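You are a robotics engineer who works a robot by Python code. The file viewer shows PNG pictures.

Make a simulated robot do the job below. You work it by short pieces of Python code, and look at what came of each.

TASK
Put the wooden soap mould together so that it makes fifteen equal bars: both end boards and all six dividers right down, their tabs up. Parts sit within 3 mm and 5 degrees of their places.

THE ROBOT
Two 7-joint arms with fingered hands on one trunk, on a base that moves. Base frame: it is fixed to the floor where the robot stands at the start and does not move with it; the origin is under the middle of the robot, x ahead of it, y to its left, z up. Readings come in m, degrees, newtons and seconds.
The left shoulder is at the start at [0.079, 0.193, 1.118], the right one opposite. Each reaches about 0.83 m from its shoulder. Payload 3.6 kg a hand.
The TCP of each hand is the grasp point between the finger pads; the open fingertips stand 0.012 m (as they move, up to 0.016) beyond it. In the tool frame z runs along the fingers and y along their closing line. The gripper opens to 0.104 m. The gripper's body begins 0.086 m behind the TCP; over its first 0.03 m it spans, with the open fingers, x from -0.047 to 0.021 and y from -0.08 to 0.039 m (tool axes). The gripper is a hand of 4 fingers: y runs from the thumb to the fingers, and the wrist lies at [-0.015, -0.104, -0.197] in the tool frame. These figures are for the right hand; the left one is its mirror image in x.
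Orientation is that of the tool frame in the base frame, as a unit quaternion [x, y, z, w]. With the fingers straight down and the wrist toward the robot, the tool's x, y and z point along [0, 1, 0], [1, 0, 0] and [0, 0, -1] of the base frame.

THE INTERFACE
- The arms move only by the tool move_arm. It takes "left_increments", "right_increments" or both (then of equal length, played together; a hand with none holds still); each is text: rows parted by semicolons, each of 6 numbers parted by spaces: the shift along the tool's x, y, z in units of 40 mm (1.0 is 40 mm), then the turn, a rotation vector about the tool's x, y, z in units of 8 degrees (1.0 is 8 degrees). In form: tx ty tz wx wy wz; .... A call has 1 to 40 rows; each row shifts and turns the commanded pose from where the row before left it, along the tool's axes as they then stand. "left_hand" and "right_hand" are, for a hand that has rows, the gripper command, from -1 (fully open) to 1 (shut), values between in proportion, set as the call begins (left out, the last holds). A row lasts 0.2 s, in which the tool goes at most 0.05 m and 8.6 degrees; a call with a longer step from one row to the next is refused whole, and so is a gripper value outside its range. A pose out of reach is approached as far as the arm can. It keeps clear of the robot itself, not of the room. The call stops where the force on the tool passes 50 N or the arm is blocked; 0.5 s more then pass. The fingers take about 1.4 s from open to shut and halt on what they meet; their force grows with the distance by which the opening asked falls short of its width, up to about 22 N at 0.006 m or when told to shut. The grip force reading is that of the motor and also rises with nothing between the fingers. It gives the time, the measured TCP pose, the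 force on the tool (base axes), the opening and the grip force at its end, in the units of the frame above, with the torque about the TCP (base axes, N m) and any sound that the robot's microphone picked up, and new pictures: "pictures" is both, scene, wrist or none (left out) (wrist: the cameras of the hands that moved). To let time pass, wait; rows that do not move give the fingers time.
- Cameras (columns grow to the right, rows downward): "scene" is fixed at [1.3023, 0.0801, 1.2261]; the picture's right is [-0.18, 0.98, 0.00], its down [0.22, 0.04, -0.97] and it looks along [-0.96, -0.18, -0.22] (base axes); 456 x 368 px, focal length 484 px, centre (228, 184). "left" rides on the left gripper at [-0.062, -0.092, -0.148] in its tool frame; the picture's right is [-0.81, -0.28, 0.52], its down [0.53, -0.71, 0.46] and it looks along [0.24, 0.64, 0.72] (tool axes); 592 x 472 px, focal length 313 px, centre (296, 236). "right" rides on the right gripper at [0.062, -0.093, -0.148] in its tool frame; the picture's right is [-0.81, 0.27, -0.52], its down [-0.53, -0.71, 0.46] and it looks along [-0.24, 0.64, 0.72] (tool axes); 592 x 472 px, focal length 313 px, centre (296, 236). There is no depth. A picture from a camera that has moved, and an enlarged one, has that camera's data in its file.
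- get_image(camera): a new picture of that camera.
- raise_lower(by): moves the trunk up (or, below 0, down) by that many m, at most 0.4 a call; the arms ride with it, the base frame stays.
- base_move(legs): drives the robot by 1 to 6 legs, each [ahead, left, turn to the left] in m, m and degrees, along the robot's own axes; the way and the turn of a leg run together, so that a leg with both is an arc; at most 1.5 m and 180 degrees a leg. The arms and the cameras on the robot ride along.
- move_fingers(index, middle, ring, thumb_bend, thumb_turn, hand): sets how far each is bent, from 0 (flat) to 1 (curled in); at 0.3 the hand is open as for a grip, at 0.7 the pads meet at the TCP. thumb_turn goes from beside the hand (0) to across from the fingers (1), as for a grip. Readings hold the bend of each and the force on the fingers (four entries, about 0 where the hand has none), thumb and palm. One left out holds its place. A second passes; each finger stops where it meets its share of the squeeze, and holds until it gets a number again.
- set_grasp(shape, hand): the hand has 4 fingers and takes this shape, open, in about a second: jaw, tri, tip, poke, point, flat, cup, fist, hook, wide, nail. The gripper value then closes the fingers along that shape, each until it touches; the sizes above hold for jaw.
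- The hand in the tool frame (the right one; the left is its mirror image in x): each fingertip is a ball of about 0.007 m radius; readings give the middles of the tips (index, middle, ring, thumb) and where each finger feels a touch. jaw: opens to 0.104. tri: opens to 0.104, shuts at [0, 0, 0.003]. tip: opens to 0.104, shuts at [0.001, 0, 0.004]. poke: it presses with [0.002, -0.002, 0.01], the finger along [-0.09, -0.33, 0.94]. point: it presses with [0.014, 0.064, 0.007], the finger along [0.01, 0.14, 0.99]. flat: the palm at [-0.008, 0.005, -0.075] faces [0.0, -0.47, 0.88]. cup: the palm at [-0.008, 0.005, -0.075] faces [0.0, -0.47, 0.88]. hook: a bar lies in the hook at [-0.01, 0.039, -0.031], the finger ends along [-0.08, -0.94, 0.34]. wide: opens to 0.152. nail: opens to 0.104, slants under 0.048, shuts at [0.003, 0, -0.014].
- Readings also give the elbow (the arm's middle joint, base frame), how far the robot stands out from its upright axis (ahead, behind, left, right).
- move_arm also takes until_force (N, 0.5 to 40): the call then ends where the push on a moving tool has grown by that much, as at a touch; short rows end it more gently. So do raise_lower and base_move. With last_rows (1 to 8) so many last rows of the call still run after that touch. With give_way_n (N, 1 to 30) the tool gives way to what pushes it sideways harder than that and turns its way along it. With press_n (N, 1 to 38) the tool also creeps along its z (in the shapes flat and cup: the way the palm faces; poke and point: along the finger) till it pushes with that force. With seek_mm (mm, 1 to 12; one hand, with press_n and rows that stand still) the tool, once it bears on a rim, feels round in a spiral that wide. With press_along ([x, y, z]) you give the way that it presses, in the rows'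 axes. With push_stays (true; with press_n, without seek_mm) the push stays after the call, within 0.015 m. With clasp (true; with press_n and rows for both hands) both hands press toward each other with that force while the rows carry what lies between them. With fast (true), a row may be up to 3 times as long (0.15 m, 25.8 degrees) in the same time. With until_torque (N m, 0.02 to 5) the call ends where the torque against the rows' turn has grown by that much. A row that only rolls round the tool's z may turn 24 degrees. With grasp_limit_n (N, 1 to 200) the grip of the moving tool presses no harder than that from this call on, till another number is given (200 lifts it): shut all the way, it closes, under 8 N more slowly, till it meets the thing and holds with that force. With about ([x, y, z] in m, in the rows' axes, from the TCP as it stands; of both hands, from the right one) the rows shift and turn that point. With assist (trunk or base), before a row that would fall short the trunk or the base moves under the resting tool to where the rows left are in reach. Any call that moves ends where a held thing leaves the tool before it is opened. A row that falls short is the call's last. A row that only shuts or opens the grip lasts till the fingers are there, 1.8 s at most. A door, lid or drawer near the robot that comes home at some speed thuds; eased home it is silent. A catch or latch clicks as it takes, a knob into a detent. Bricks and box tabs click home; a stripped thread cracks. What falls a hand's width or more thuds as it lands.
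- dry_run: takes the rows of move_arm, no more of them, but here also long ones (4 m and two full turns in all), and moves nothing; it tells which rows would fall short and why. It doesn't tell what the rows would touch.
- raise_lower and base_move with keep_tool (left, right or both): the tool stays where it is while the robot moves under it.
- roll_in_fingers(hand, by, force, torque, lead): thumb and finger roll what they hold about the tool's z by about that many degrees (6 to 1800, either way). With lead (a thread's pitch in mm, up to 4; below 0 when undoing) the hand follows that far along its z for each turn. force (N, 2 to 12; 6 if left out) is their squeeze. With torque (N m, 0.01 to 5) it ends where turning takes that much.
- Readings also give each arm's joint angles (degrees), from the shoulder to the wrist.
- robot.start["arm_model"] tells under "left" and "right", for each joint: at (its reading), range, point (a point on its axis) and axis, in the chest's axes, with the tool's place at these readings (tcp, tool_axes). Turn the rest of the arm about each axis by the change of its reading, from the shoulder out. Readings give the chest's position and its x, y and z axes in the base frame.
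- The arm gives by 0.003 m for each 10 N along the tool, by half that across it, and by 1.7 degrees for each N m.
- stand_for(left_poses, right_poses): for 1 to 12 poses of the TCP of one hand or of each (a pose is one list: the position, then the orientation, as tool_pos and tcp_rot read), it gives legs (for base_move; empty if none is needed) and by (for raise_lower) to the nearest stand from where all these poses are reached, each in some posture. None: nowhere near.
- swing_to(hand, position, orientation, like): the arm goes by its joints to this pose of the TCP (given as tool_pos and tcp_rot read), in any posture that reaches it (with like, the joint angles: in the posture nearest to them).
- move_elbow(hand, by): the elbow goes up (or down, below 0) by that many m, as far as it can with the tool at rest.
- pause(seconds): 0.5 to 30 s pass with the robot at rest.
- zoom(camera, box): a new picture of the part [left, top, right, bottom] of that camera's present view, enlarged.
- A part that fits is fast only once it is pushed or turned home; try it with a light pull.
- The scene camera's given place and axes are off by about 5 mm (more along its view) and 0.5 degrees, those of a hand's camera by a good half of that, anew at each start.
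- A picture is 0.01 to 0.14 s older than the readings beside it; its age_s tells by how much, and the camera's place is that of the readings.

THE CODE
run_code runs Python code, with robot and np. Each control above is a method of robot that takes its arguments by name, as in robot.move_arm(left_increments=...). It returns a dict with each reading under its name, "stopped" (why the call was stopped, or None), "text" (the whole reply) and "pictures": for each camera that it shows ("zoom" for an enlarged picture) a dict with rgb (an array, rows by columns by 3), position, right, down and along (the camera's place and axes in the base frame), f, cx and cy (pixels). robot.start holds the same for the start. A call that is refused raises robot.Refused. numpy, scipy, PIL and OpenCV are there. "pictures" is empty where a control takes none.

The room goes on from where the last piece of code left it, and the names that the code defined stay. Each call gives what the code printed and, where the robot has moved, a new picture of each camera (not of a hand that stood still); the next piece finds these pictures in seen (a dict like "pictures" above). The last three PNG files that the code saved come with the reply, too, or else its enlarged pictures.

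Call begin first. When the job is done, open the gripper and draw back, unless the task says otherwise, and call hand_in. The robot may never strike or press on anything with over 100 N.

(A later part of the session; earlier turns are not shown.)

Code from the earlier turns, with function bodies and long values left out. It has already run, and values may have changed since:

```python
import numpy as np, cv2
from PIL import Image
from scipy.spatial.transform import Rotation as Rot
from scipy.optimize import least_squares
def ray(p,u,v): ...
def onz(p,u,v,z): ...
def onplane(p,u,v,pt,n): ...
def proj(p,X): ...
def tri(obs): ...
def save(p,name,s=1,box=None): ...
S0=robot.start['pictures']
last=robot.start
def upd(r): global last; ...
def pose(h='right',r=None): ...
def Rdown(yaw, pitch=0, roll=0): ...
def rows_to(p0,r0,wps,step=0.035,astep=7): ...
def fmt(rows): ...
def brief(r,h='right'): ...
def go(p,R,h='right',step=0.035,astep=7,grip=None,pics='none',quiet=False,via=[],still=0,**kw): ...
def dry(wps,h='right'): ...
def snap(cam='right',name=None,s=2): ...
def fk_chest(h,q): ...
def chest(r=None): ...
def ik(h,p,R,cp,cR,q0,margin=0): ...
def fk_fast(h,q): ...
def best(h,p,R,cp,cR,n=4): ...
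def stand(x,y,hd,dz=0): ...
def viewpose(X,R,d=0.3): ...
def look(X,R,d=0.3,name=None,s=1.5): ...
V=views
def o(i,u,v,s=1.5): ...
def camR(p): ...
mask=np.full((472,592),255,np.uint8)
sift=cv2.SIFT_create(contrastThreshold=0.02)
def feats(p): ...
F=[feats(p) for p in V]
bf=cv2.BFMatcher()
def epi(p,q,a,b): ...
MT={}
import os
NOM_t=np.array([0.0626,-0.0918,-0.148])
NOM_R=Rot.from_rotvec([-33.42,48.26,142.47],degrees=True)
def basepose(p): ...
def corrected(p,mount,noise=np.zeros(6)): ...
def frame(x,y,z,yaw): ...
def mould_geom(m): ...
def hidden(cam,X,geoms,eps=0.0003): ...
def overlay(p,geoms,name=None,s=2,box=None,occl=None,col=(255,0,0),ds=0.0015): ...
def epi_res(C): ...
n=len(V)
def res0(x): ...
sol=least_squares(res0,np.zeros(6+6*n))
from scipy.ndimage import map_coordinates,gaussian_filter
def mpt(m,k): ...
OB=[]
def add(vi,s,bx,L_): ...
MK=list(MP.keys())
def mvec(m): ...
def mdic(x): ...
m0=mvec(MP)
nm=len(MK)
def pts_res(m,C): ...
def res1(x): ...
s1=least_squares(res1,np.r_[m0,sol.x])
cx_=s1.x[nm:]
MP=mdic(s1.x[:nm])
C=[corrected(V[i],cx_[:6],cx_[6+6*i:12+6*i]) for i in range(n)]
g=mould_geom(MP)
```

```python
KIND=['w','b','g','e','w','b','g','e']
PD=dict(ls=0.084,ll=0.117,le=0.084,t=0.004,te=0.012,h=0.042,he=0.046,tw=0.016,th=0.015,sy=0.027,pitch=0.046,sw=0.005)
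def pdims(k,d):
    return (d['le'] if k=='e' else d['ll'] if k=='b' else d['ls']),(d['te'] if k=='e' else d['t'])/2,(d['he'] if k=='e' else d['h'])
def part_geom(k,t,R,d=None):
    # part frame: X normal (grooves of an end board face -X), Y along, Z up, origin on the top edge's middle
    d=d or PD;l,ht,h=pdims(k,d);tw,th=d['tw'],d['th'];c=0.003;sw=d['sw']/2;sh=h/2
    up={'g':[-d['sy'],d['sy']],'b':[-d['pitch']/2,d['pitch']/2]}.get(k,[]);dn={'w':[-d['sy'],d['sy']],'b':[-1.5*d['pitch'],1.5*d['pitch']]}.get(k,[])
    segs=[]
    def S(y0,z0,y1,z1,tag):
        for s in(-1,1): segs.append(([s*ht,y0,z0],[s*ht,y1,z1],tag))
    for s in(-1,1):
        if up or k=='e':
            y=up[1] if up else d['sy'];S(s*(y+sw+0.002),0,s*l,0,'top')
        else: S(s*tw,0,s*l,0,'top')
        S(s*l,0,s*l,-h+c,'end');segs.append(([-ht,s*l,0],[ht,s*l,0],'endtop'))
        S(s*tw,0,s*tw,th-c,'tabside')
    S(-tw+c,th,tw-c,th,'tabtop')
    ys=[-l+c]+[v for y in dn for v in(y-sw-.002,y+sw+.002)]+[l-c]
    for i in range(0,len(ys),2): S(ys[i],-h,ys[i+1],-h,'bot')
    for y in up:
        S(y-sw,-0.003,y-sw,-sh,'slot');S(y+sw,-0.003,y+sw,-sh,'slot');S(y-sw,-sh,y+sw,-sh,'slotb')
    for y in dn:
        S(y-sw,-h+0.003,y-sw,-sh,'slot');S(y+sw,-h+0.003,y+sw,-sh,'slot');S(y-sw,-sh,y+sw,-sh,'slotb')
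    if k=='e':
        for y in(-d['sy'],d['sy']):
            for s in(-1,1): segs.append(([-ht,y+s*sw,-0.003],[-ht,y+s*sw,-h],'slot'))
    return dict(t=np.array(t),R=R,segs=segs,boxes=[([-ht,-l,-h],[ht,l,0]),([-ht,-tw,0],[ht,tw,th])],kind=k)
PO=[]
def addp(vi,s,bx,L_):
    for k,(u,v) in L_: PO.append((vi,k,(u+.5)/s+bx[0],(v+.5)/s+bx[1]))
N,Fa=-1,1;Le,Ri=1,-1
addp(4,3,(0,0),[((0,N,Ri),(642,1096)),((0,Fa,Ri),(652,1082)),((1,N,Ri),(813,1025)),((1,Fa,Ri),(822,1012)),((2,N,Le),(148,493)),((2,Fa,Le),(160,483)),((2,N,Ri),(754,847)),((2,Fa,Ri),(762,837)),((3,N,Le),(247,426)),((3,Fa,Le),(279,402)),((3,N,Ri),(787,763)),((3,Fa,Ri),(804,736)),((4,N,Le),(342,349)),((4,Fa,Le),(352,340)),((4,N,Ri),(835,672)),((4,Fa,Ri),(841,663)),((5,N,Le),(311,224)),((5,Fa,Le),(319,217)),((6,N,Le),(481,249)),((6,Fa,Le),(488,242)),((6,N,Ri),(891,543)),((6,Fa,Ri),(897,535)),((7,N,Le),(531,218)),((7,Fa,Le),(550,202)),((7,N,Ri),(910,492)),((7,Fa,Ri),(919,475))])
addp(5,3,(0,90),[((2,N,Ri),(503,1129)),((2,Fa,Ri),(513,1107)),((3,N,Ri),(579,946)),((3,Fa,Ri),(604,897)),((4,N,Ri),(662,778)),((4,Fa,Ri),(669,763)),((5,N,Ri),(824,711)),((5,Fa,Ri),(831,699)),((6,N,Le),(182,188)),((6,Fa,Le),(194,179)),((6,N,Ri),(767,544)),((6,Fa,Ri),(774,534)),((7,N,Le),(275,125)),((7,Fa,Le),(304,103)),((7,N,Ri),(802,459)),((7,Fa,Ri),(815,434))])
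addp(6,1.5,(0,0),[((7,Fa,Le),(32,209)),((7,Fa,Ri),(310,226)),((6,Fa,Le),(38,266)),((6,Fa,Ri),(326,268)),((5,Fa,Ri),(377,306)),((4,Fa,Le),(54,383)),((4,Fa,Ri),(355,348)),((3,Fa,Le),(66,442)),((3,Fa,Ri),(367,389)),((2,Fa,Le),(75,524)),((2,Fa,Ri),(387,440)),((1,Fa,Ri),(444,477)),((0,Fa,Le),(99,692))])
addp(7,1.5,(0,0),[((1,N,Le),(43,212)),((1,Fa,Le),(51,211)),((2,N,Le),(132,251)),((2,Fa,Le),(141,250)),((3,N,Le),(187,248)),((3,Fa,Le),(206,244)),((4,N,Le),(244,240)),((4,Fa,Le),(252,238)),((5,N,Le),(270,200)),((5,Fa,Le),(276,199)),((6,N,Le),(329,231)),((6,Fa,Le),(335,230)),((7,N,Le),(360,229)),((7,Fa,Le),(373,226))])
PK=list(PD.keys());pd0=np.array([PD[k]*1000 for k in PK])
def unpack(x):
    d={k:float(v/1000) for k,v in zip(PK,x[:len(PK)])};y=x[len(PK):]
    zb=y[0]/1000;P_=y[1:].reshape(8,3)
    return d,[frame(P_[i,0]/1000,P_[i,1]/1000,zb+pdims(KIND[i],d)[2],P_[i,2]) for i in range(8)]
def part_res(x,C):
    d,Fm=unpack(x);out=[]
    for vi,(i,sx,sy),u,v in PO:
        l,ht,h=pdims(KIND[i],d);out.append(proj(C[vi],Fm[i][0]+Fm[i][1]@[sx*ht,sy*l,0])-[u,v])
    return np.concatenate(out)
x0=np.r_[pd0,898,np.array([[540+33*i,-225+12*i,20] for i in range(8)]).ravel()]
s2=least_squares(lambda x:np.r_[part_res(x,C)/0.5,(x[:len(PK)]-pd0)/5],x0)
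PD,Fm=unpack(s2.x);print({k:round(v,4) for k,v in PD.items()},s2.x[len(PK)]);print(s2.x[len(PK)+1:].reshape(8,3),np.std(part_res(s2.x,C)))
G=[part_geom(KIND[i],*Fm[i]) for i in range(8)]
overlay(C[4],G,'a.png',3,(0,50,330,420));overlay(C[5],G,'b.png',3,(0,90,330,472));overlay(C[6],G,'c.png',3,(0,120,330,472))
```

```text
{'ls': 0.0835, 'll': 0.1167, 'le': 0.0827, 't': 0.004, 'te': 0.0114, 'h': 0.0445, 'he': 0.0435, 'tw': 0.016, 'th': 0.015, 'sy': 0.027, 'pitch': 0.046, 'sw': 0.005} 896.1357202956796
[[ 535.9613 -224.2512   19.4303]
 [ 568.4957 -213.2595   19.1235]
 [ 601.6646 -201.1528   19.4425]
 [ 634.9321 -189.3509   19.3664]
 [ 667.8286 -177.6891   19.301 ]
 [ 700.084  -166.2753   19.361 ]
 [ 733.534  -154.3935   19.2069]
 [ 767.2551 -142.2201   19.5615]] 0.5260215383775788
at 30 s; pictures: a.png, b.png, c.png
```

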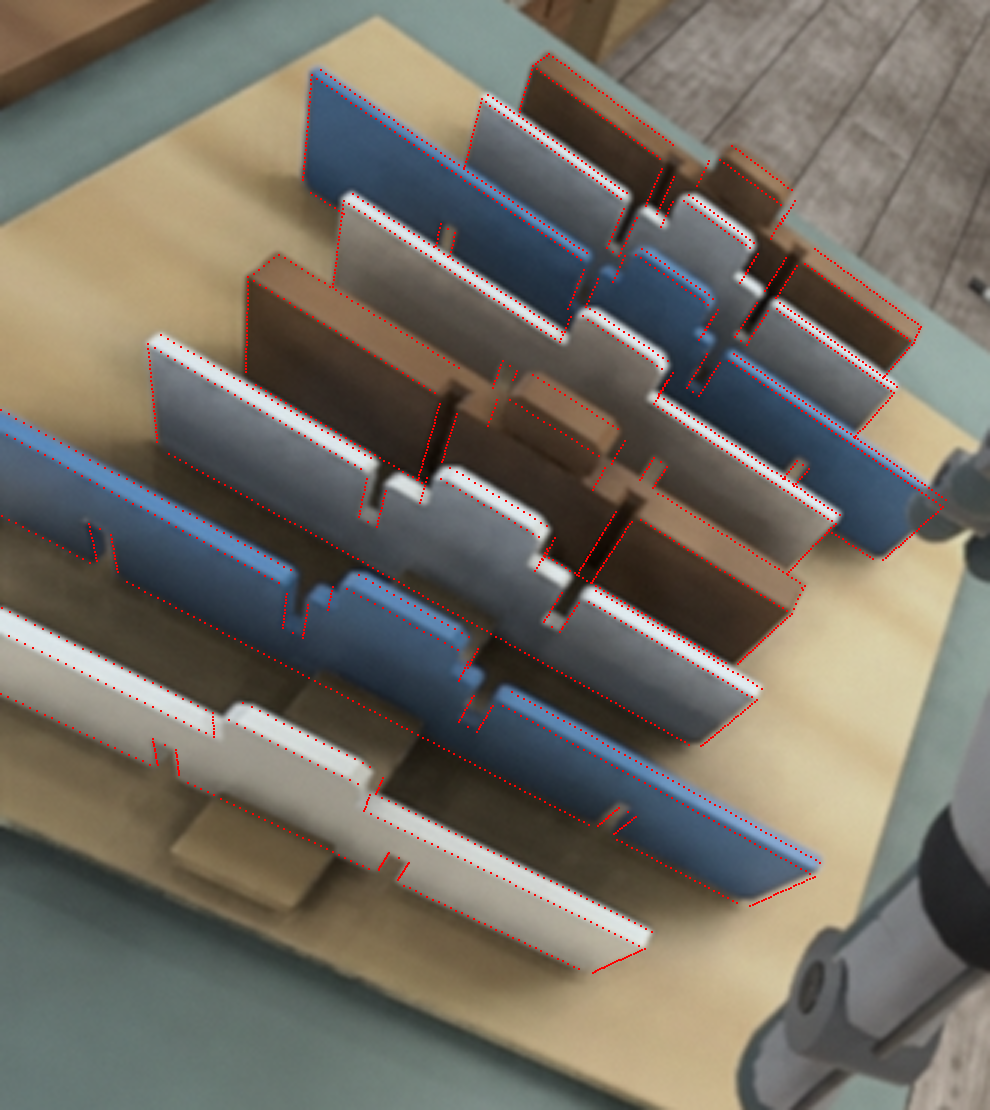

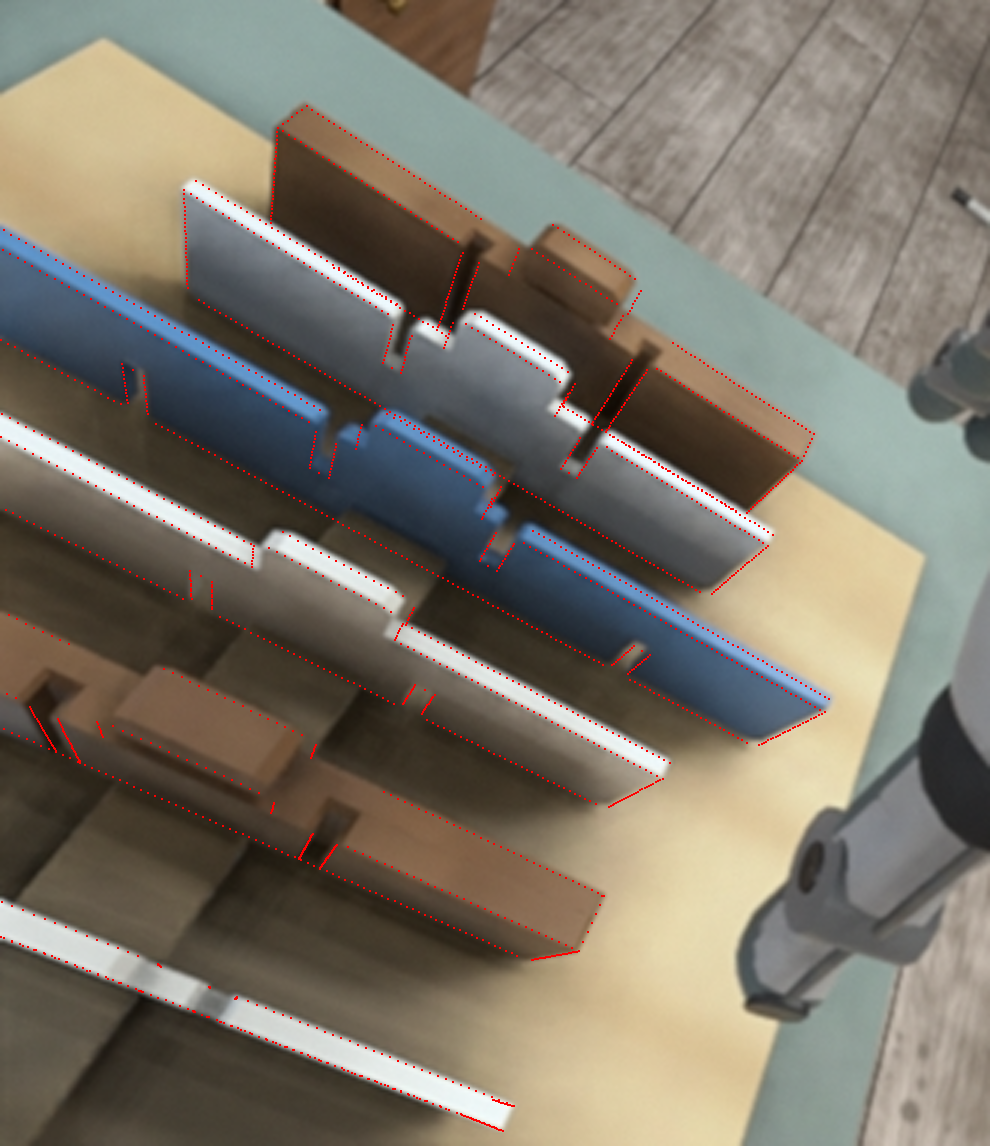

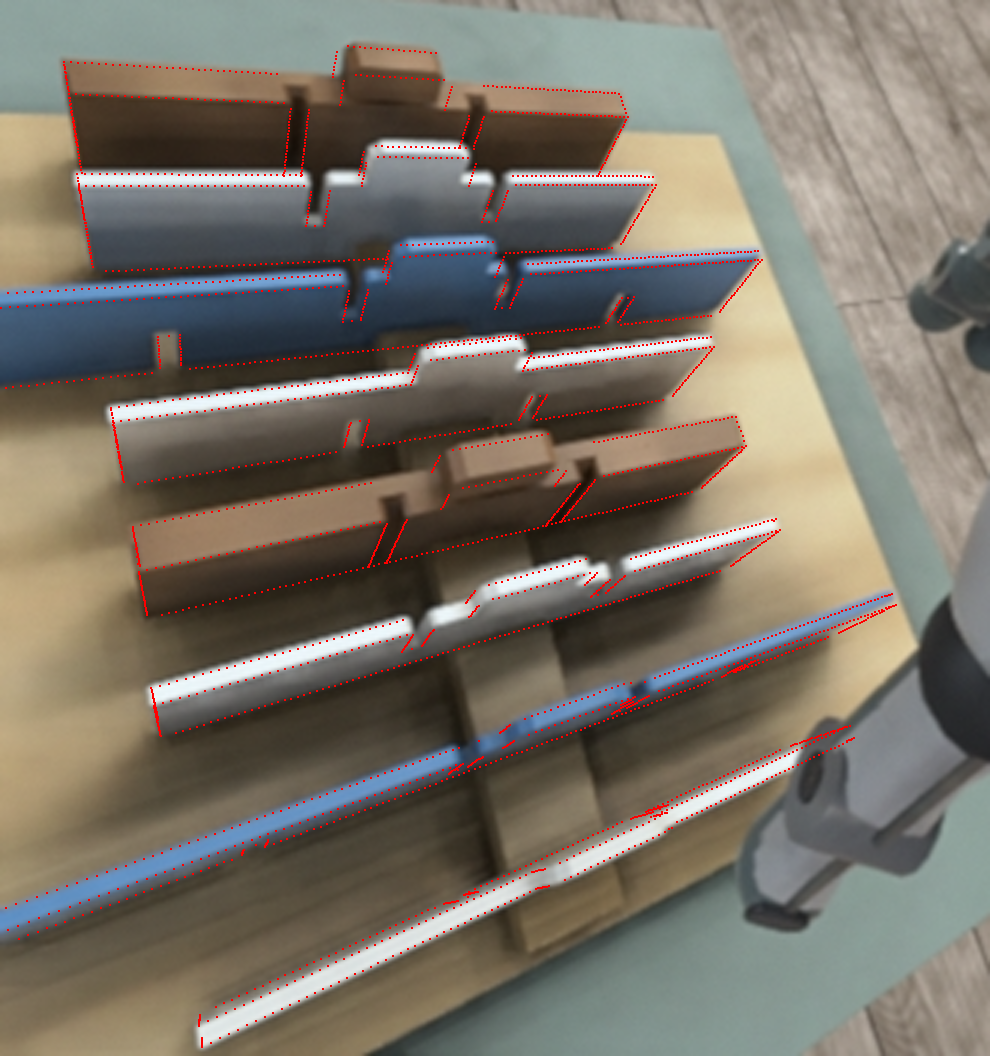

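```python
go([0.66,-0.02,1.06],Rdown(80),still=1)
print(last['right_joint angles'],last['right_elbow'])
for gv in (0.4,0.6,0.7,0.8,1.0):
    r=upd(robot.move_arm(right_increments='0 0 0 0 0 0',right_hand=gv,pictures='none'))
    print(gv,r['right_width'],r['right_fingertips'],r['right_bend'],r['right_gripper_force'],r['right_finger forces'])
    if gv in(0.6,1.0):
        u,v=proj(S0['scene'],pose()[0]+[0,0,0.03]);z=robot.zoom(camera='scene',box=[int(u-50),int(v-40),int(u+50),int(v+40)])['pictures']['zoom'];save(z,'z%d.png'%(gv*10),2)
pz=snap('right','c.png',2)
print(r['text'])
```

```text
t 32.0 right p [ 0.6634 -0.0211  1.0607] ypr [79.9   0.48  0.19] F [-0.1, 0.2, 0.5] M [-0.01, -0.03, 0.02] w 0.1022 g 0.0 stop None
[-32.3, 92.9, 88.1, 82.2, 110.7, -85.3, -36.1] [0.4397, -0.2712, 1.1411]
0.4 0.0323 [[0.0075, 0.022, 0.0028], [-0.0092, 0.0219, 0.0028], [-0.025, -0.0067, -0.0558], [0.0002, -0.0209, 0.0024]] [0.59, 0.59, 0.95, 0.57, 1.0] 0.0 [0.1, 0.0, 0.0, 0.0, 0.0, 0.0]
0.6 0.0209 [[0.0096, 0.0157, 0.0036], [-0.009, 0.0171, 0.0041], [-0.0248, -0.0076, -0.0556], [0.0002, -0.0176, 0.0023]] [0.63, 0.63, 0.95, 0.62, 1.0] 0.0 [0.1, 0.0, 0.0, 0.0, 0.1, 0.0]
0.7 0.0148 [[0.0091, 0.014, 0.0031], [-0.0084, 0.0152, 0.0039], [-0.0248, -0.0072, -0.0556], [0.0007, -0.0135, 0.0022]] [0.64, 0.64, 0.95, 0.65, 1.0] 0.1 [0.0, 0.0, 0.0, 0.1, 0.0, 0.0]
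0.8 0.0087 [[0.0083, 0.0126, 0.0042], [-0.009, 0.0117, 0.0036], [-0.0248, -0.0065, -0.0556], [0.0005, -0.0107, 0.0032]] [0.66, 0.66, 0.95, 0.66, 1.0] 0.1 [0.1, 0.1, 0.1, 0.1, 0.0, 0.1]
1.0 0.0 [[0.0075, 0.0029, 0.0045], [-0.0089, 0.0022, 0.003], [-0.0249, -0.0069, -0.0561], [-0.0002, -0.0032, 0.0018]] [0.71, 0.71, 0.96, 0.7, 1.0] 22.1 [0.0, 0.0, 0.0, 0.1, 0.0, 0.0]
view 9 right [ 0.5865 -0.0997  1.2102]
clock: 37.8
left_tool_pos: [0.2239, 0.502, 1.1609]
left_tcp_rot: [0.383, 0.924, 0.001, -0.001]
left_force: [0.0, -0.3, -0.6]
left_mean force: [-0.41, -0.14, -0.3]
left_moment: [-0.01, 0.02, -0.01]
left_width: 0.1041
left_gripper_force: 0.1
left_shape: jaw
left_bend: [0.3, 0.3, 0.3, 0.3, 0.97]
left_finger forces: [0.1, 0.0, 0.0, 0.0, 0.0, 0.0]
left_fingertips: [[-0.0063, 0.0579, 0.0028], [0.0112, 0.0591, 0.0037], [0.0279, 0.0601, 0.0004], [0.0004, -0.0591, 0.0023]]
left_joint angles: [123.1, 43.3, -44.1, 106.5, 69.8, -114.7, 48.5]
left_elbow: [-0.0507, 0.5015, 1.1532]
right_tool_pos: [0.6635, -0.0213, 1.0606]
right_tcp_rot: [0.089, 0.996, -0.003, -0.002]
right_force: [0.3, 0.0, -0.4]
right_mean force: [-0.17, 0.1, -0.04]
right_moment: [-0.02, -0.04, 0.05]
right_width: 0.0
right_gripper_force: 22.1
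right_shape: tri
right_bend: [0.71, 0.71, 0.96, 0.7, 1.0]
right_finger forces: [0.0, 0.0, 0.0, 0.1, 0.0, 0.0]
right_fingertips: [[0.0075, 0.0029, 0.0045], [-0.0089, 0.0022, 0.003], [-0.0249, -0.0069, -0.0561], [-0.0002, -0.0032, 0.0018]]
right_joint angles: [-32.3, 92.8, 88.1, 82.3, 110.6, -85.3, -36.0]
right_elbow: [0.4397, -0.2712, 1.1411]
right joints allow a turn about the tool's z of: [110.0, -50.0]
trunk travel left (down, up): [-0.355, 0.181]
robot x, y, heading: [0.0014, 0.0014, 44.8]
stands out: [0.589, 0.272, 0.471, 0.628]
chest position: [0.0431, 0.0436, 1.1318]
chest axes: [[0.6035, 0.6044, -0.5201], [-0.7077, 0.7065, 0.0], [0.3675, 0.368, 0.8541]]
at 38 s; pictures: scene, right, z6.png, z10.png, c.png
```

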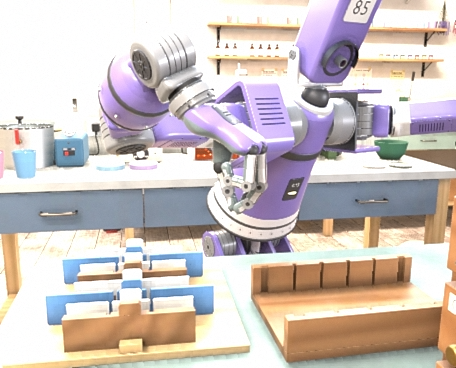

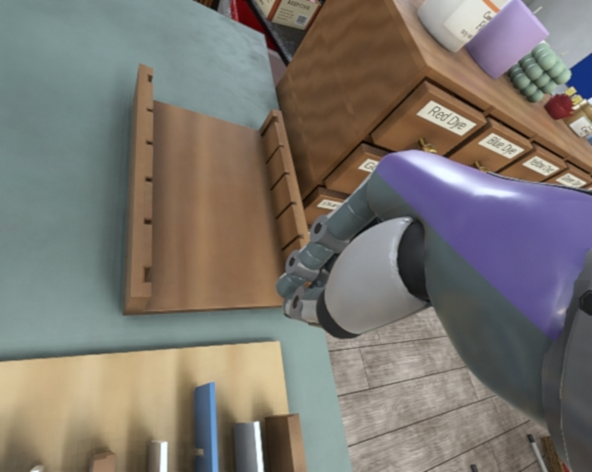

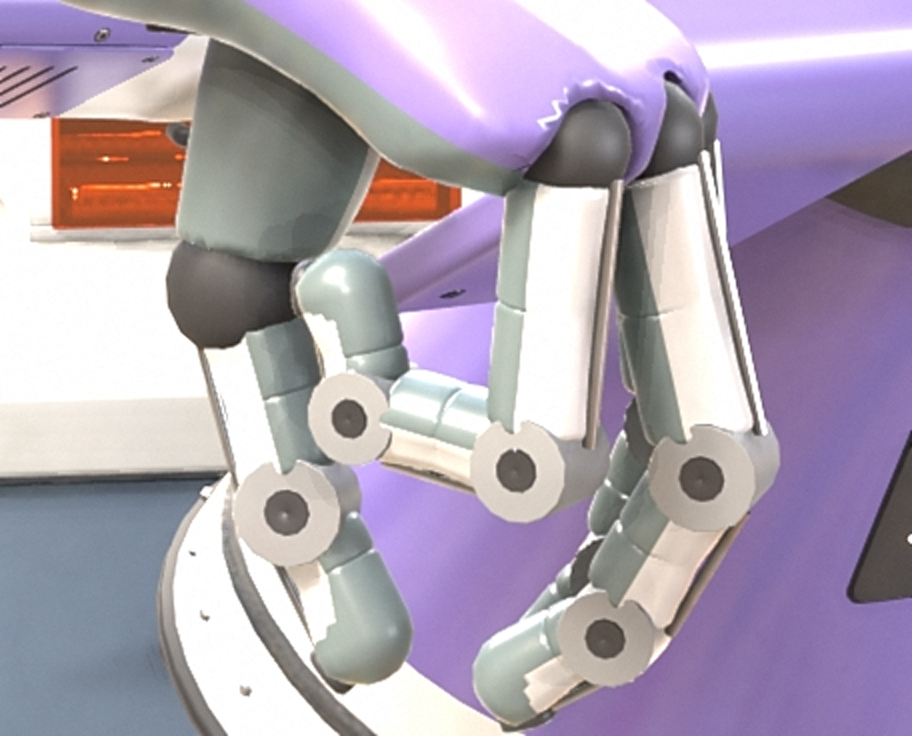

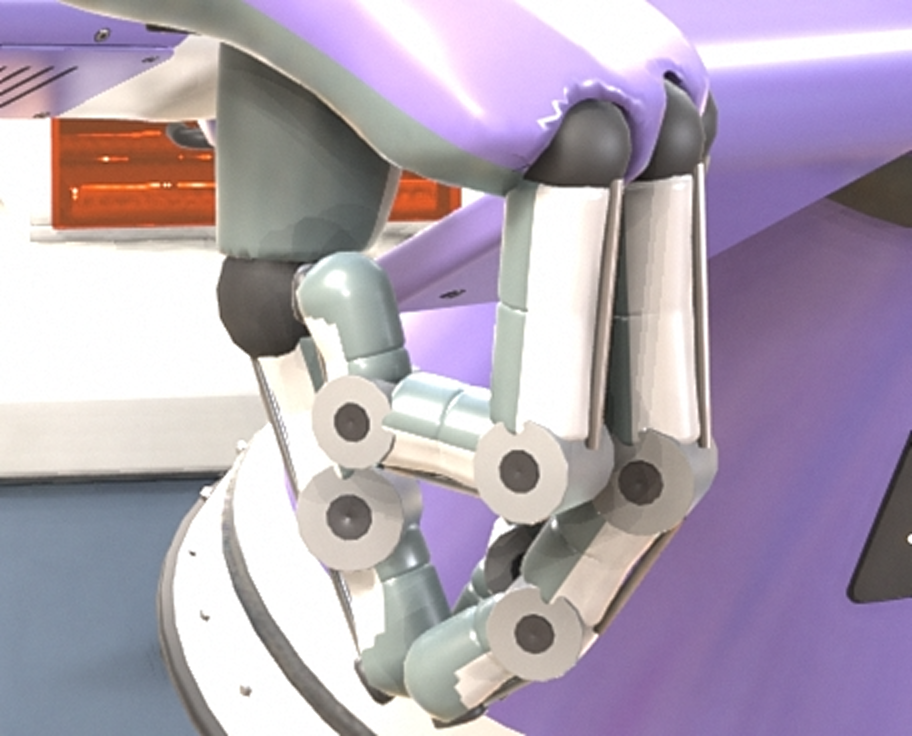

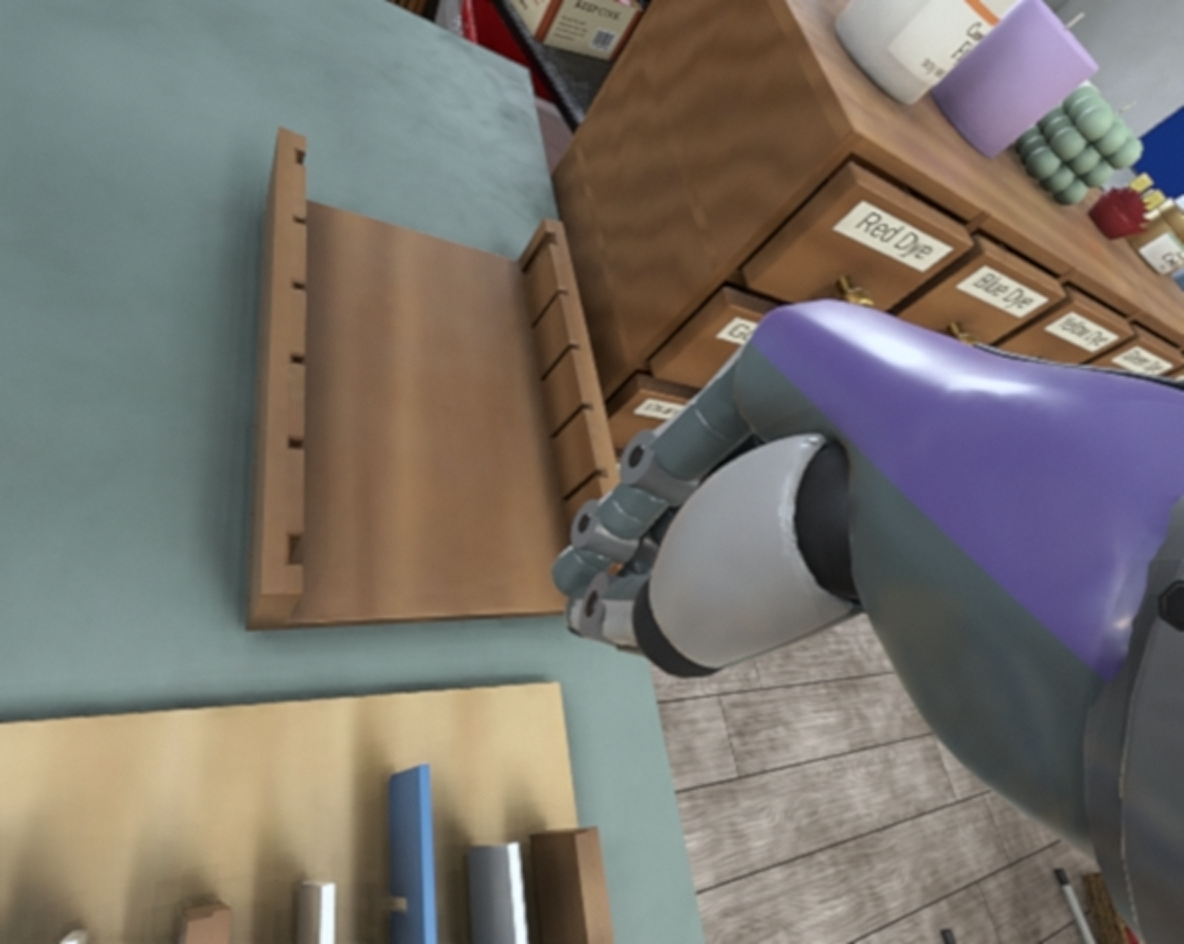

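```python
def hires(cam='right',k=2,box=None):
    W_,H_=(456,368) if cam=='scene' else (592,472)
    tw,th=W_//k,H_//k
    box=box or (0,0,W_,H_)
    big=np.zeros((H_*k,W_*k,3),np.uint8);base=None
    for i in range(k):
        for j in range(k):
            b=[j*tw,i*th,(j+1)*tw,(i+1)*th]
            if b[2]<=box[0] or b[0]>=box[2] or b[3]<=box[1] or b[1]>=box[3]: continue
            z=robot.zoom(camera=cam,box=b)['pictures']['zoom']
            big[i*H_:(i+1)*H_,j*W_:(j+1)*W_]=z['rgb']
            if base is None: base=dict(z);base['cx']=z['cx']+j*W_;base['cy']=z['cy']+i*H_
    base['rgb']=big;base['k']=k;base['cam']=cam;base['tcp']=pose(cam) if cam!='scene' else None
    return base
h1=hires('right',2);print({k:v for k,v in h1.items() if k!='rgb'})
HV=[h1]
r=upd(robot.move_arm(right_increments='0 0 0 0 0 0',right_hand=0.6,pictures='none'))
for P_,R_ in [([0.60,0.04,1.07],Rdown(19,25,0)),([0.60,0.02,1.05],Rdown(30,-15,20)),([0.60,0.05,1.08],Rdown(10,0,-22))]:
    d=robot.dry_run(right_increments=fmt(rows_to(*pose(),[(P_,R_)],0.08,15)))['text']
    if 'every row' in d:
        go(P_,R_,still=2);print(last['right_joint angles']);HV.append(hires('right',2))
    else: print(d)
for i,p in enumerate(HV[1:]):
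    overlay(corrected(p,cx_[:6]),[mould_geom(MP)]+G,'abc'[i]+'.png',1)
```

```text
{'position': array([ 0.5865, -0.0997,  1.2102]), 'right': array([0.8496, 0.13  , 0.5111]), 'down': array([ 0.3948, -0.7994, -0.4529]), 'along': array([ 0.3497,  0.5866, -0.7305]), 'f': 626.8, 'cx': 592.0, 'cy': 472.0, 'age_s': 0.029, 'k': 2, 'cam': 'right', 'tcp': (array([ 0.6635, -0.0213,  1.0606]), Rotation.from_matrix(array([[-0.9841,  0.1773, -0.0045],
                            [ 0.1773,  0.9841, -0.0056],
                            [ 0.0035, -0.0063, -1.    ]])))}
t 41.5 right p [0.5979 0.0407 1.0696] ypr [18.99 24.93 -0.05] F [0.0, -0.9, 0.3] M [0.01, 0.0, 0.04] w 0.0219 g 0.0 stop None
[-27.4, 106.7, 83.9, 95.1, 91.9, -104.7, 46.6]
t 43.4 right p [0.6022 0.0184 1.0514] ypr [ 29.84 -15.35  20.  ] F [-1.0, 0.3, 0.0] M [0.02, 0.01, -0.03] w 0.0219 g 0.1 stop None
[-27.4, 70.7, 84.0, 123.9, 83.5, -60.4, 36.2]
t 45.5 right p [0.5991 0.0521 1.0797] ypr [ 10.05   0.22 -22.01] F [-0.1, -0.4, -0.4] M [0.02, 0.0, 0.01] w 0.0219 g 0.0 stop None
[-26.2, 112.5, 80.4, 115.0, 66.7, -113.2, 62.1]
at 45 s; pictures: scene, right, a.png, b.png, c.png
```

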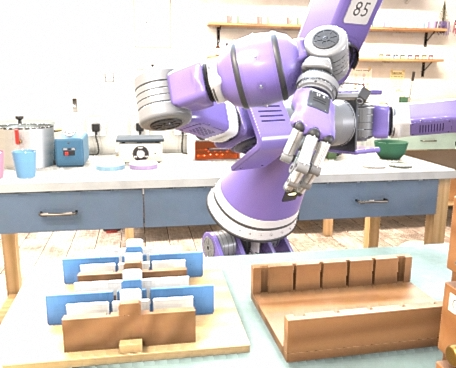

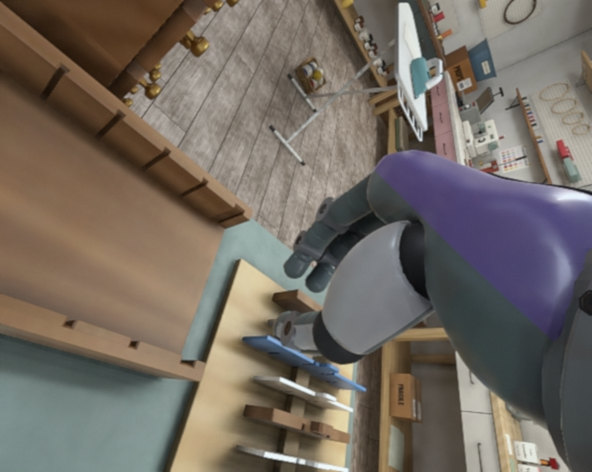

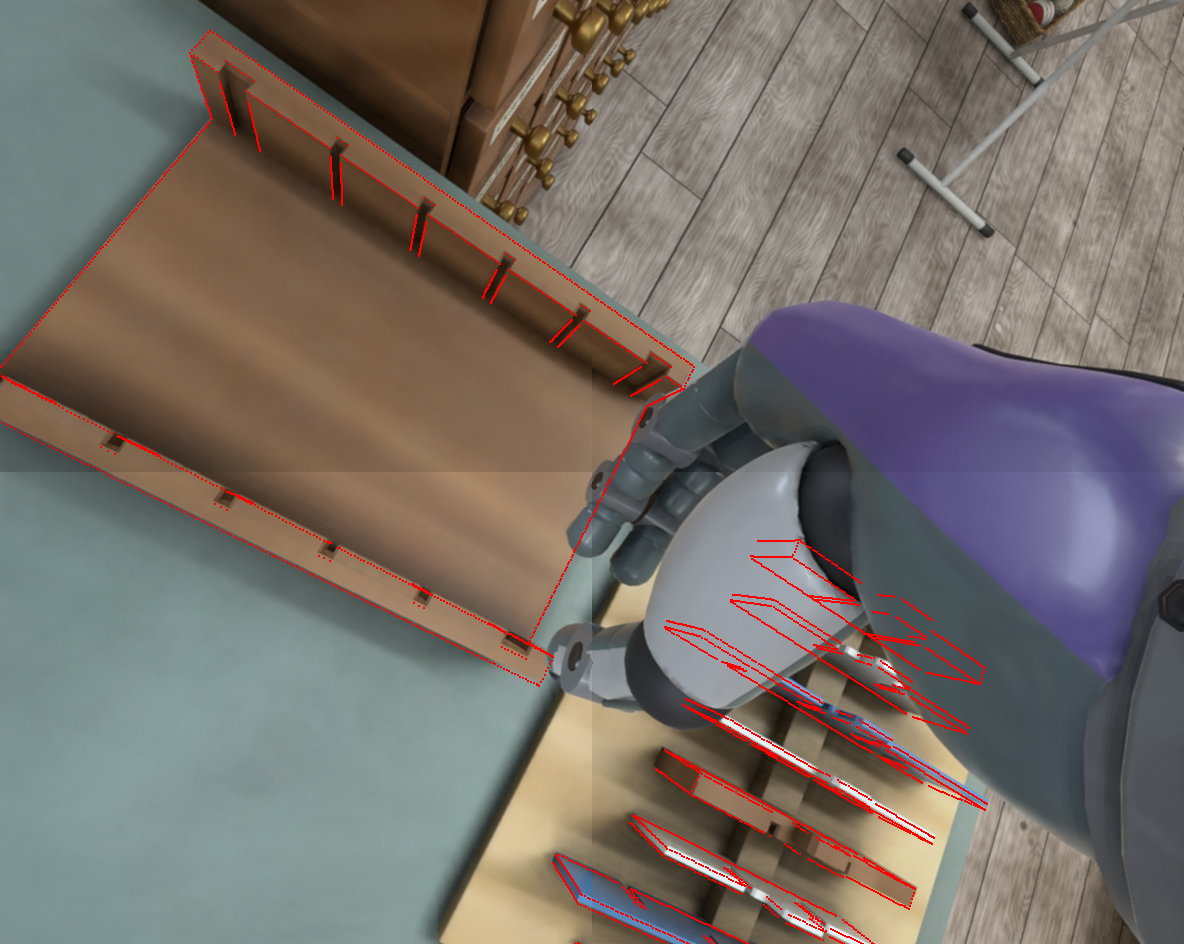

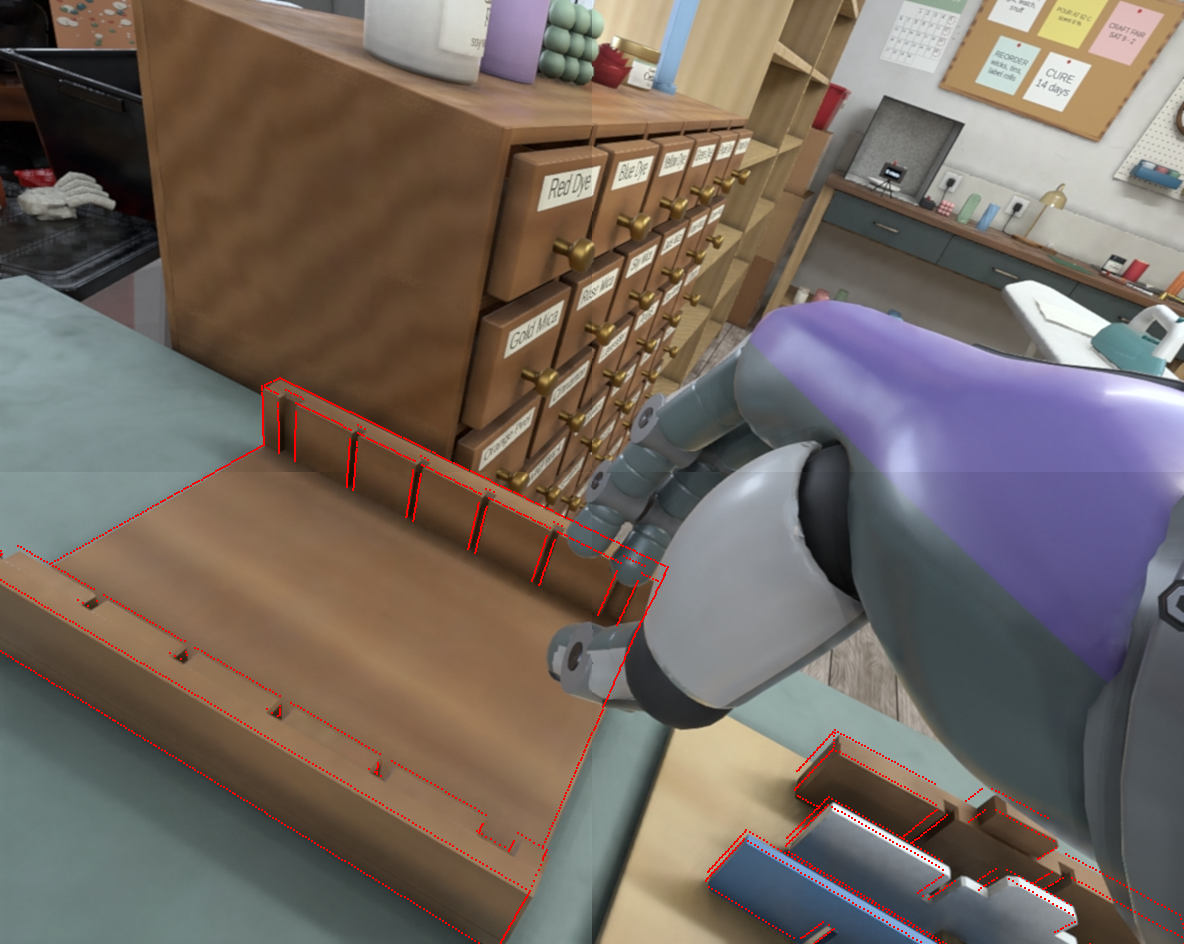

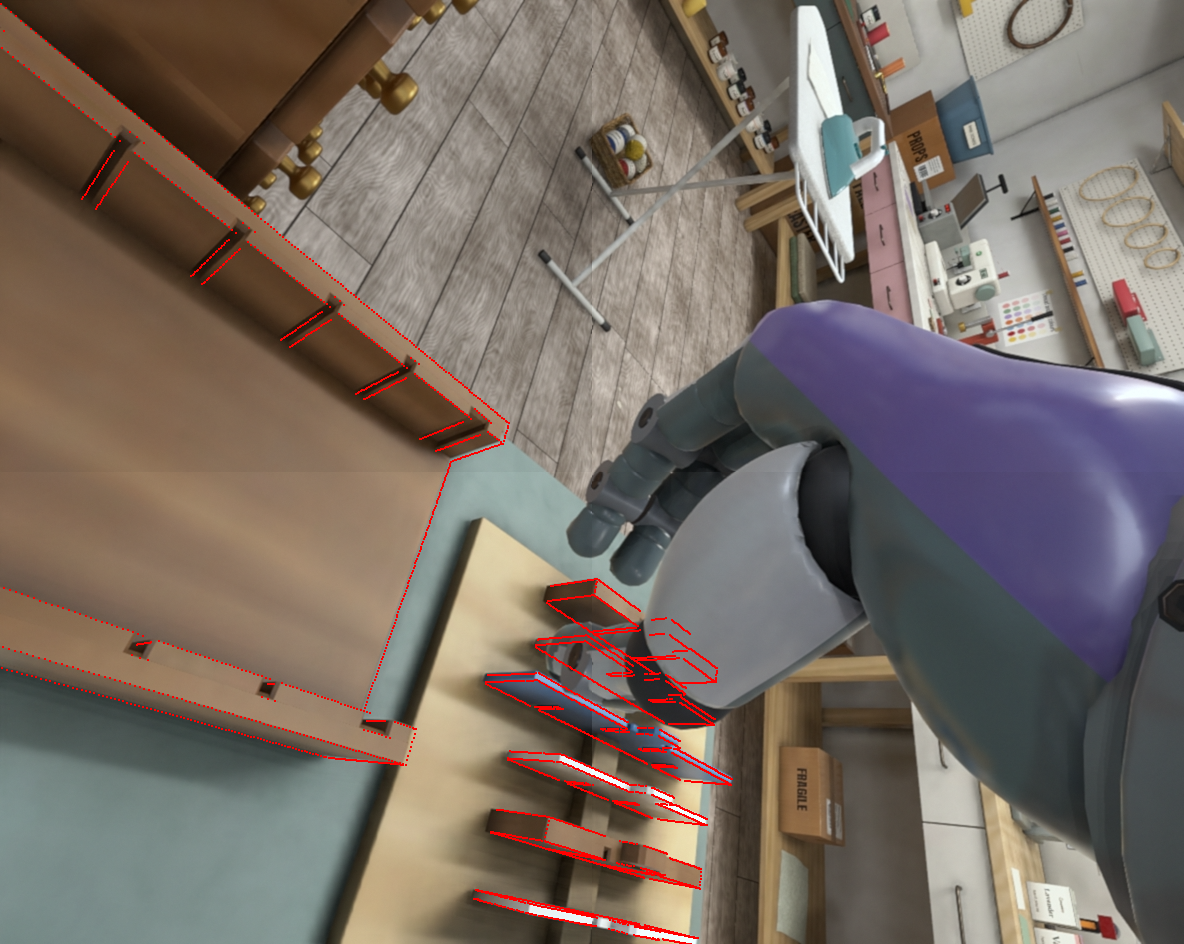

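```python
go([0.60,-0.05,1.10],Rdown(19),still=1)
HS=hires('scene',4,(0,220,456,368))
HAND_OPEN=np.array([(295,215),(375,140),(600,170),(600,480),(520,480),(430,330),(320,420),(260,440),(235,410),(310,300),(315,250)])
HAND_SHUT=np.array([(278,262),(312,200),(375,142),(600,170),(600,480),(535,480),(428,316),(358,368),(310,362),(280,352),(268,325),(290,300),(280,280)])
from matplotlib.path import Path
def prep(p):
    if '_im' not in p: p['_im']=gaussian_filter(np.sqrt(p['rgb'].astype(np.float32)/255),(0.7,0.7,0))
    return p['_im']
def seg_arrays(g):
    return np.array([s[0] for s in g['segs']],float)@g['R'].T+g['t'],np.array([s[1] for s in g['segs']],float)@g['R'].T+g['t']
def edge_obs(p,cam,g,occl,search=2.5,skip=(),poly=None,spacing=5,thr=0.004):
    im=prep(p);k=p.get('k',1);A,B=seg_arrays(g);si=[];fr=[]
    if ((A-cam['position'])@cam['along']).min()<0.02: return None
    a2,b2=proj(cam,A),proj(cam,B)
    for i,s in enumerate(g['segs']):
        if s[2] in skip: continue
        ln=np.linalg.norm(a2[i]-b2[i]);m=min(int(ln/spacing),60)
        if m<1:continue
        si+=[i]*m;fr+=list((np.arange(m)+.5)/m)
    if not si: return None
    si=np.array(si);fr=np.array(fr);X=A[si]+(B-A)[si]*fr[:,None];uv=proj(cam,X)
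    d=(b2-a2)[si];d/=np.linalg.norm(d,axis=1)[:,None];nn=np.c_[-d[:,1],d[:,0]]
    mg=search+3
    ok=~hidden(cam['position'],X,occl,0.0001)&(uv[:,0]>mg)&(uv[:,0]<im.shape[1]-mg)&(uv[:,1]>mg)&(uv[:,1]<im.shape[0]-mg)
    if poly is not None: ok&=~Path(poly*k).contains_points(uv)
    if k>1:
        for ax,sz in((0,im.shape[1]//k),(1,im.shape[0]//k)):
            ok&=np.abs((uv[:,ax]+sz/2)%sz-sz/2)>mg
    si,fr,uv,nn,d=si[ok],fr[ok],uv[ok],nn[ok],d[ok]
    if len(si)==0: return None
    ts=np.arange(-search-0.75,search+0.76,0.25)
    prof=0
    for off in(-1.5,0,1.5):
        Q=uv[:,None,:]+nn[:,None,:]*ts[None,:,None]+d[:,None,:]*off-0.5
        prof=prof+np.stack([map_coordinates(im[:,:,c],[Q[...,1],Q[...,0]],order=1) for c in range(3)],-1)/3
    gr=np.linalg.norm(prof[:,4:]-prof[:,:-4],axis=2);tt=ts[2:-2]
    pk=(gr[:,1:-1]>=gr[:,:-2])&(gr[:,1:-1]>gr[:,2:])
    sc=np.where(pk,gr[:,1:-1]*np.exp(-0.5*(tt[1:-1]/(0.8*search))**2),0)
    j=sc.argmax(1)+1;ar=np.arange(len(j));g0,g1,g2=gr[ar,j-1],gr[ar,j],gr[ar,j+1]
    ok=(sc.max(1)>0)&(g1>thr*3)
    t_=tt[j]+0.25*0.5*(g0-g2)/np.minimum(g0-2*g1+g2,-1e-9)
    return dict(si=si[ok],fr=fr[ok],uv=(uv+nn*t_[:,None])[ok],n=nn[ok],g=g1[ok])
def edge_res(cam,g,ob,AB=None):
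    A,B=AB or seg_arrays(g);X=A[ob['si']]+(B-A)[ob['si']]*ob['fr'][:,None]
    return np.sum((proj(cam,X)-ob['uv'])*ob['n'],1)
def rob(e): return np.sign(e)*np.sqrt(np.log1p(e**2))
AV=V[:9]+HV+[HS];polys=[HAND_OPEN]*9+[HAND_SHUT]*4+[None]
polys[7]=np.array([(0,165),(230,290),(295,215),(375,140),(600,170),(600,480),(0,480)])
MP['B']=0.012;PD['tw']=0.0145
na=len(AV);nP=len(PK)+25
def split(x):
    m=mdic(x[:nm]);xp=x[nm:nm+nP];c=x[nm+nP:]
    Cs=[corrected(AV[i],c[:6] if i<na-1 else np.zeros(6),c[6+6*i:12+6*i]) for i in range(na)]
    d,Fm=unpack(xp)
    return m,d,Fm,Cs,[mould_geom(m)]+[part_geom(KIND[i],*Fm[i],d) for i in range(8)]
# scene camera first guess from points
def cam_fit(p,geoms,x0=np.zeros(6),searches=(8,4,2.5),mount=np.zeros(6),sig=(5,.5),poly=None,skip=('bot',),occl=None):
    x=x0.copy();AB=[seg_arrays(g) for g in geoms]
    for s in searches:
        cam=corrected(p,mount,x);obs=[edge_obs(p,cam,g,occl or geoms,s,skip,poly) for g in geoms]
        f=lambda x:np.concatenate([rob(edge_res(corrected(p,mount,x),g,ob,ab)/(s/4)) for g,ob,ab in zip(geoms,obs,AB) if ob is not None]+[x/np.repeat(sig,3)])
        x=least_squares(f,x).x
    return x
geoms=[mould_geom(MP)]+[part_geom(KIND[i],*Fm[i]) for i in range(8)]
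xs=cam_fit(HS,geoms,searches=(25,16,10,6,4,3));print(xs)
overlay(corrected(HS,np.zeros(6),xs),geoms,'a.png',1,(100,900,1000,1472));overlay(corrected(HS,np.zeros(6),xs),geoms,'b.png',1,(950,950,1824,1472))
```

```text
t 46.8 right p [ 0.6    -0.0501  1.0991] ypr [19.38  0.07  0.09] F [-0.3, -0.3, -0.5] M [0.0, 0.01, 0.0] w 0.0219 g 0.0 stop None
Traceback (most recent call last):
  File "code19", line 6, in <module>
    from matplotlib.path import Path
ModuleNotFoundError: No module named 'matplotlib'
at 47 s; pictures: scene, right, 105_zoom.png, 106_zoom.png, 107_zoom.png
```

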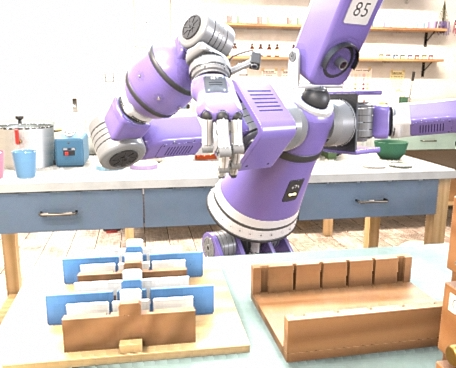

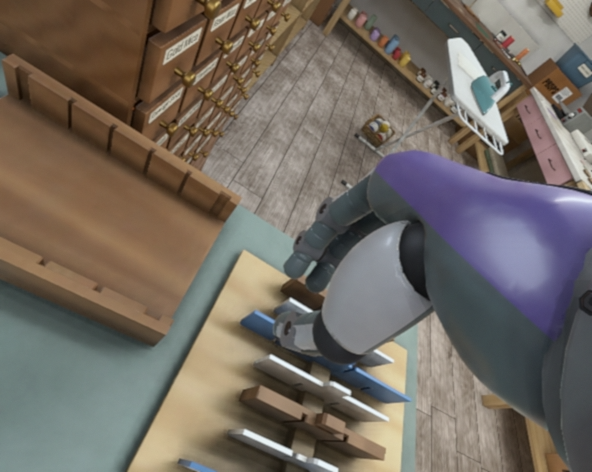

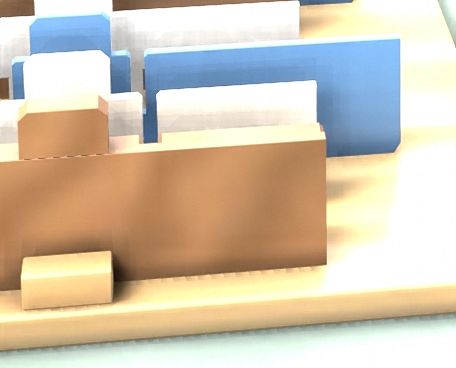

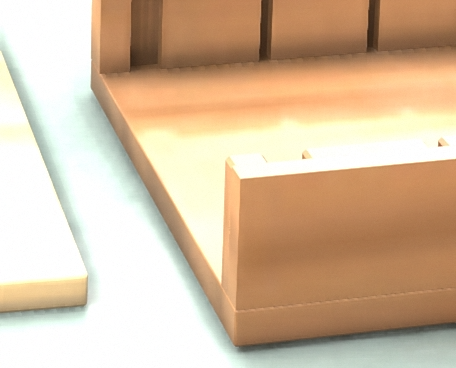

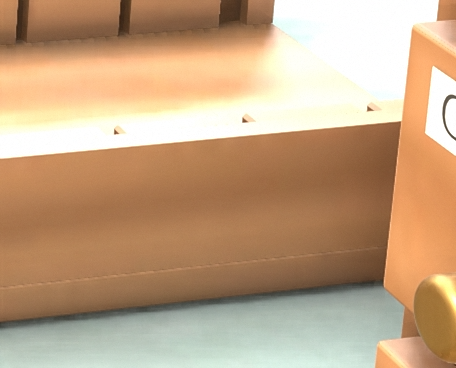

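```python
def prep(p):
    if '_im' not in p: p['_im']=gaussian_filter(np.sqrt(p['rgb'].astype(np.float32)/255),(0.7,0.7,0))
    return p['_im']
def seg_arrays(g):
    return np.array([s[0] for s in g['segs']],float)@g['R'].T+g['t'],np.array([s[1] for s in g['segs']],float)@g['R'].T+g['t']
def inpoly(poly,uv):
    m=np.zeros((480,600),np.uint8);cv2.fillPoly(m,[np.array(poly,np.int32)],1)
    return m[np.clip(uv[:,1].astype(int),0,479),np.clip(uv[:,0].astype(int),0,599)]>0
def edge_obs(p,cam,g,occl,search=2.5,skip=(),poly=None,spacing=5,thr=0.004):
    im=prep(p);k=p.get('k',1);A,B=seg_arrays(g);si=[];fr=[]
    if ((A-cam['position'])@cam['along']).min()<0.02: return None
    a2,b2=proj(cam,A),proj(cam,B)
    for i,s in enumerate(g['segs']):
        if s[2] in skip: continue
        ln=np.linalg.norm(a2[i]-b2[i]);m=min(int(ln/spacing),60)
        if m<1:continue
        si+=[i]*m;fr+=list((np.arange(m)+.5)/m)
    if not si: return None
    si=np.array(si);fr=np.array(fr);X=A[si]+(B-A)[si]*fr[:,None];uv=proj(cam,X)
    d=(b2-a2)[si];d/=np.linalg.norm(d,axis=1)[:,None];nn=np.c_[-d[:,1],d[:,0]]
    mg=search+3
    ok=~hidden(cam['position'],X,occl,0.0001)&(uv[:,0]>mg)&(uv[:,0]<im.shape[1]-mg)&(uv[:,1]>mg)&(uv[:,1]<im.shape[0]-mg)
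    if poly is not None: ok&=~inpoly(poly,uv/k)
    if k>1:
        for ax,sz in((0,im.shape[1]//k),(1,im.shape[0]//k)):
            ok&=np.abs((uv[:,ax]+sz/2)%sz-sz/2)>mg
    si,fr,uv,nn,d=si[ok],fr[ok],uv[ok],nn[ok],d[ok]
    if len(si)==0: return None
    ts=np.arange(-search-0.75,search+0.76,0.25)
    prof=0
    for off in(-1.5,0,1.5):
        Q=uv[:,None,:]+nn[:,None,:]*ts[None,:,None]+d[:,None,:]*off-0.5
        prof=prof+np.stack([map_coordinates(im[:,:,c],[Q[...,1],Q[...,0]],order=1) for c in range(3)],-1)/3
    gr=np.linalg.norm(prof[:,4:]-prof[:,:-4],axis=2);tt=ts[2:-2]
    pk=(gr[:,1:-1]>=gr[:,:-2])&(gr[:,1:-1]>gr[:,2:])
    sc=np.where(pk,gr[:,1:-1]*np.exp(-0.5*(tt[1:-1]/(0.8*search))**2),0)
    j=sc.argmax(1)+1;ar=np.arange(len(j));g0,g1,g2=gr[ar,j-1],gr[ar,j],gr[ar,j+1]
    ok=(sc.max(1)>0)&(g1>thr*3)
    if not ok.any(): return None
    t_=tt[j]+0.25*0.5*(g0-g2)/np.minimum(g0-2*g1+g2,-1e-9)
    return dict(si=si[ok],fr=fr[ok],uv=(uv+nn*t_[:,None])[ok],n=nn[ok],g=g1[ok])
def edge_res(cam,g,ob,AB=None):
    A,B=AB or seg_arrays(g);X=A[ob['si']]+(B-A)[ob['si']]*ob['fr'][:,None]
    return np.sum((proj(cam,X)-ob['uv'])*ob['n'],1)
def rob(e): return np.sign(e)*np.sqrt(np.log1p(e**2))
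AV=V[:9]+HV+[HS];polys=[HAND_OPEN]*9+[HAND_SHUT]*4+[None]
polys[7]=np.array([(0,165),(230,290),(295,215),(375,140),(600,170),(600,480),(0,480)])
polys[-1]=np.array([(434,0),(470,0),(470,400),(434,400)])
MP['B']=0.012;PD['tw']=0.0145
na=len(AV);nP=len(PK)+25
def split(x):
    m=mdic(x[:nm]);xp=x[nm:nm+nP];c=x[nm+nP:]
    Cs=[corrected(AV[i],c[:6] if i<na-1 else np.zeros(6),c[6+6*i:12+6*i]) for i in range(na)]
    d,Fm=unpack(xp)
    return m,d,Fm,Cs,[mould_geom(m)]+[part_geom(KIND[i],*Fm[i],d) for i in range(8)]
def cam_fit(p,geoms,x0=np.zeros(6),searches=(8,4,2.5),mount=np.zeros(6),sig=(5,.5),poly=None,skip=('bot',),occl=None):
    x=x0.copy();AB=[seg_arrays(g) for g in geoms]
    for s in searches:
        cam=corrected(p,mount,x);obs=[edge_obs(p,cam,g,occl or geoms,s,skip,poly) for g in geoms]
        f=lambda x:np.concatenate([rob(edge_res(corrected(p,mount,x),g,ob,ab)/(s/4)) for g,ob,ab in zip(geoms,obs,AB) if ob is not None]+[x/np.repeat(sig,3)])
        x=least_squares(f,x).x
    return x
geoms=[mould_geom(MP)]+[part_geom(KIND[i],*Fm[i]) for i in range(8)]
xs=cam_fit(HS,geoms,searches=(40,25,16,10,6,4,3),poly=polys[-1]);print(xs)
overlay(corrected(HS,np.zeros(6),xs),geoms,'a.png',1,(100,900,1000,1472));overlay(corrected(HS,np.zeros(6),xs),geoms,'b.png',1,(950,950,1824,1472))
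```

```text
[  7.9285   4.2263 -23.0477   1.7543   0.0778   0.6706]
at 47 s; pictures: a.png, b.png
```

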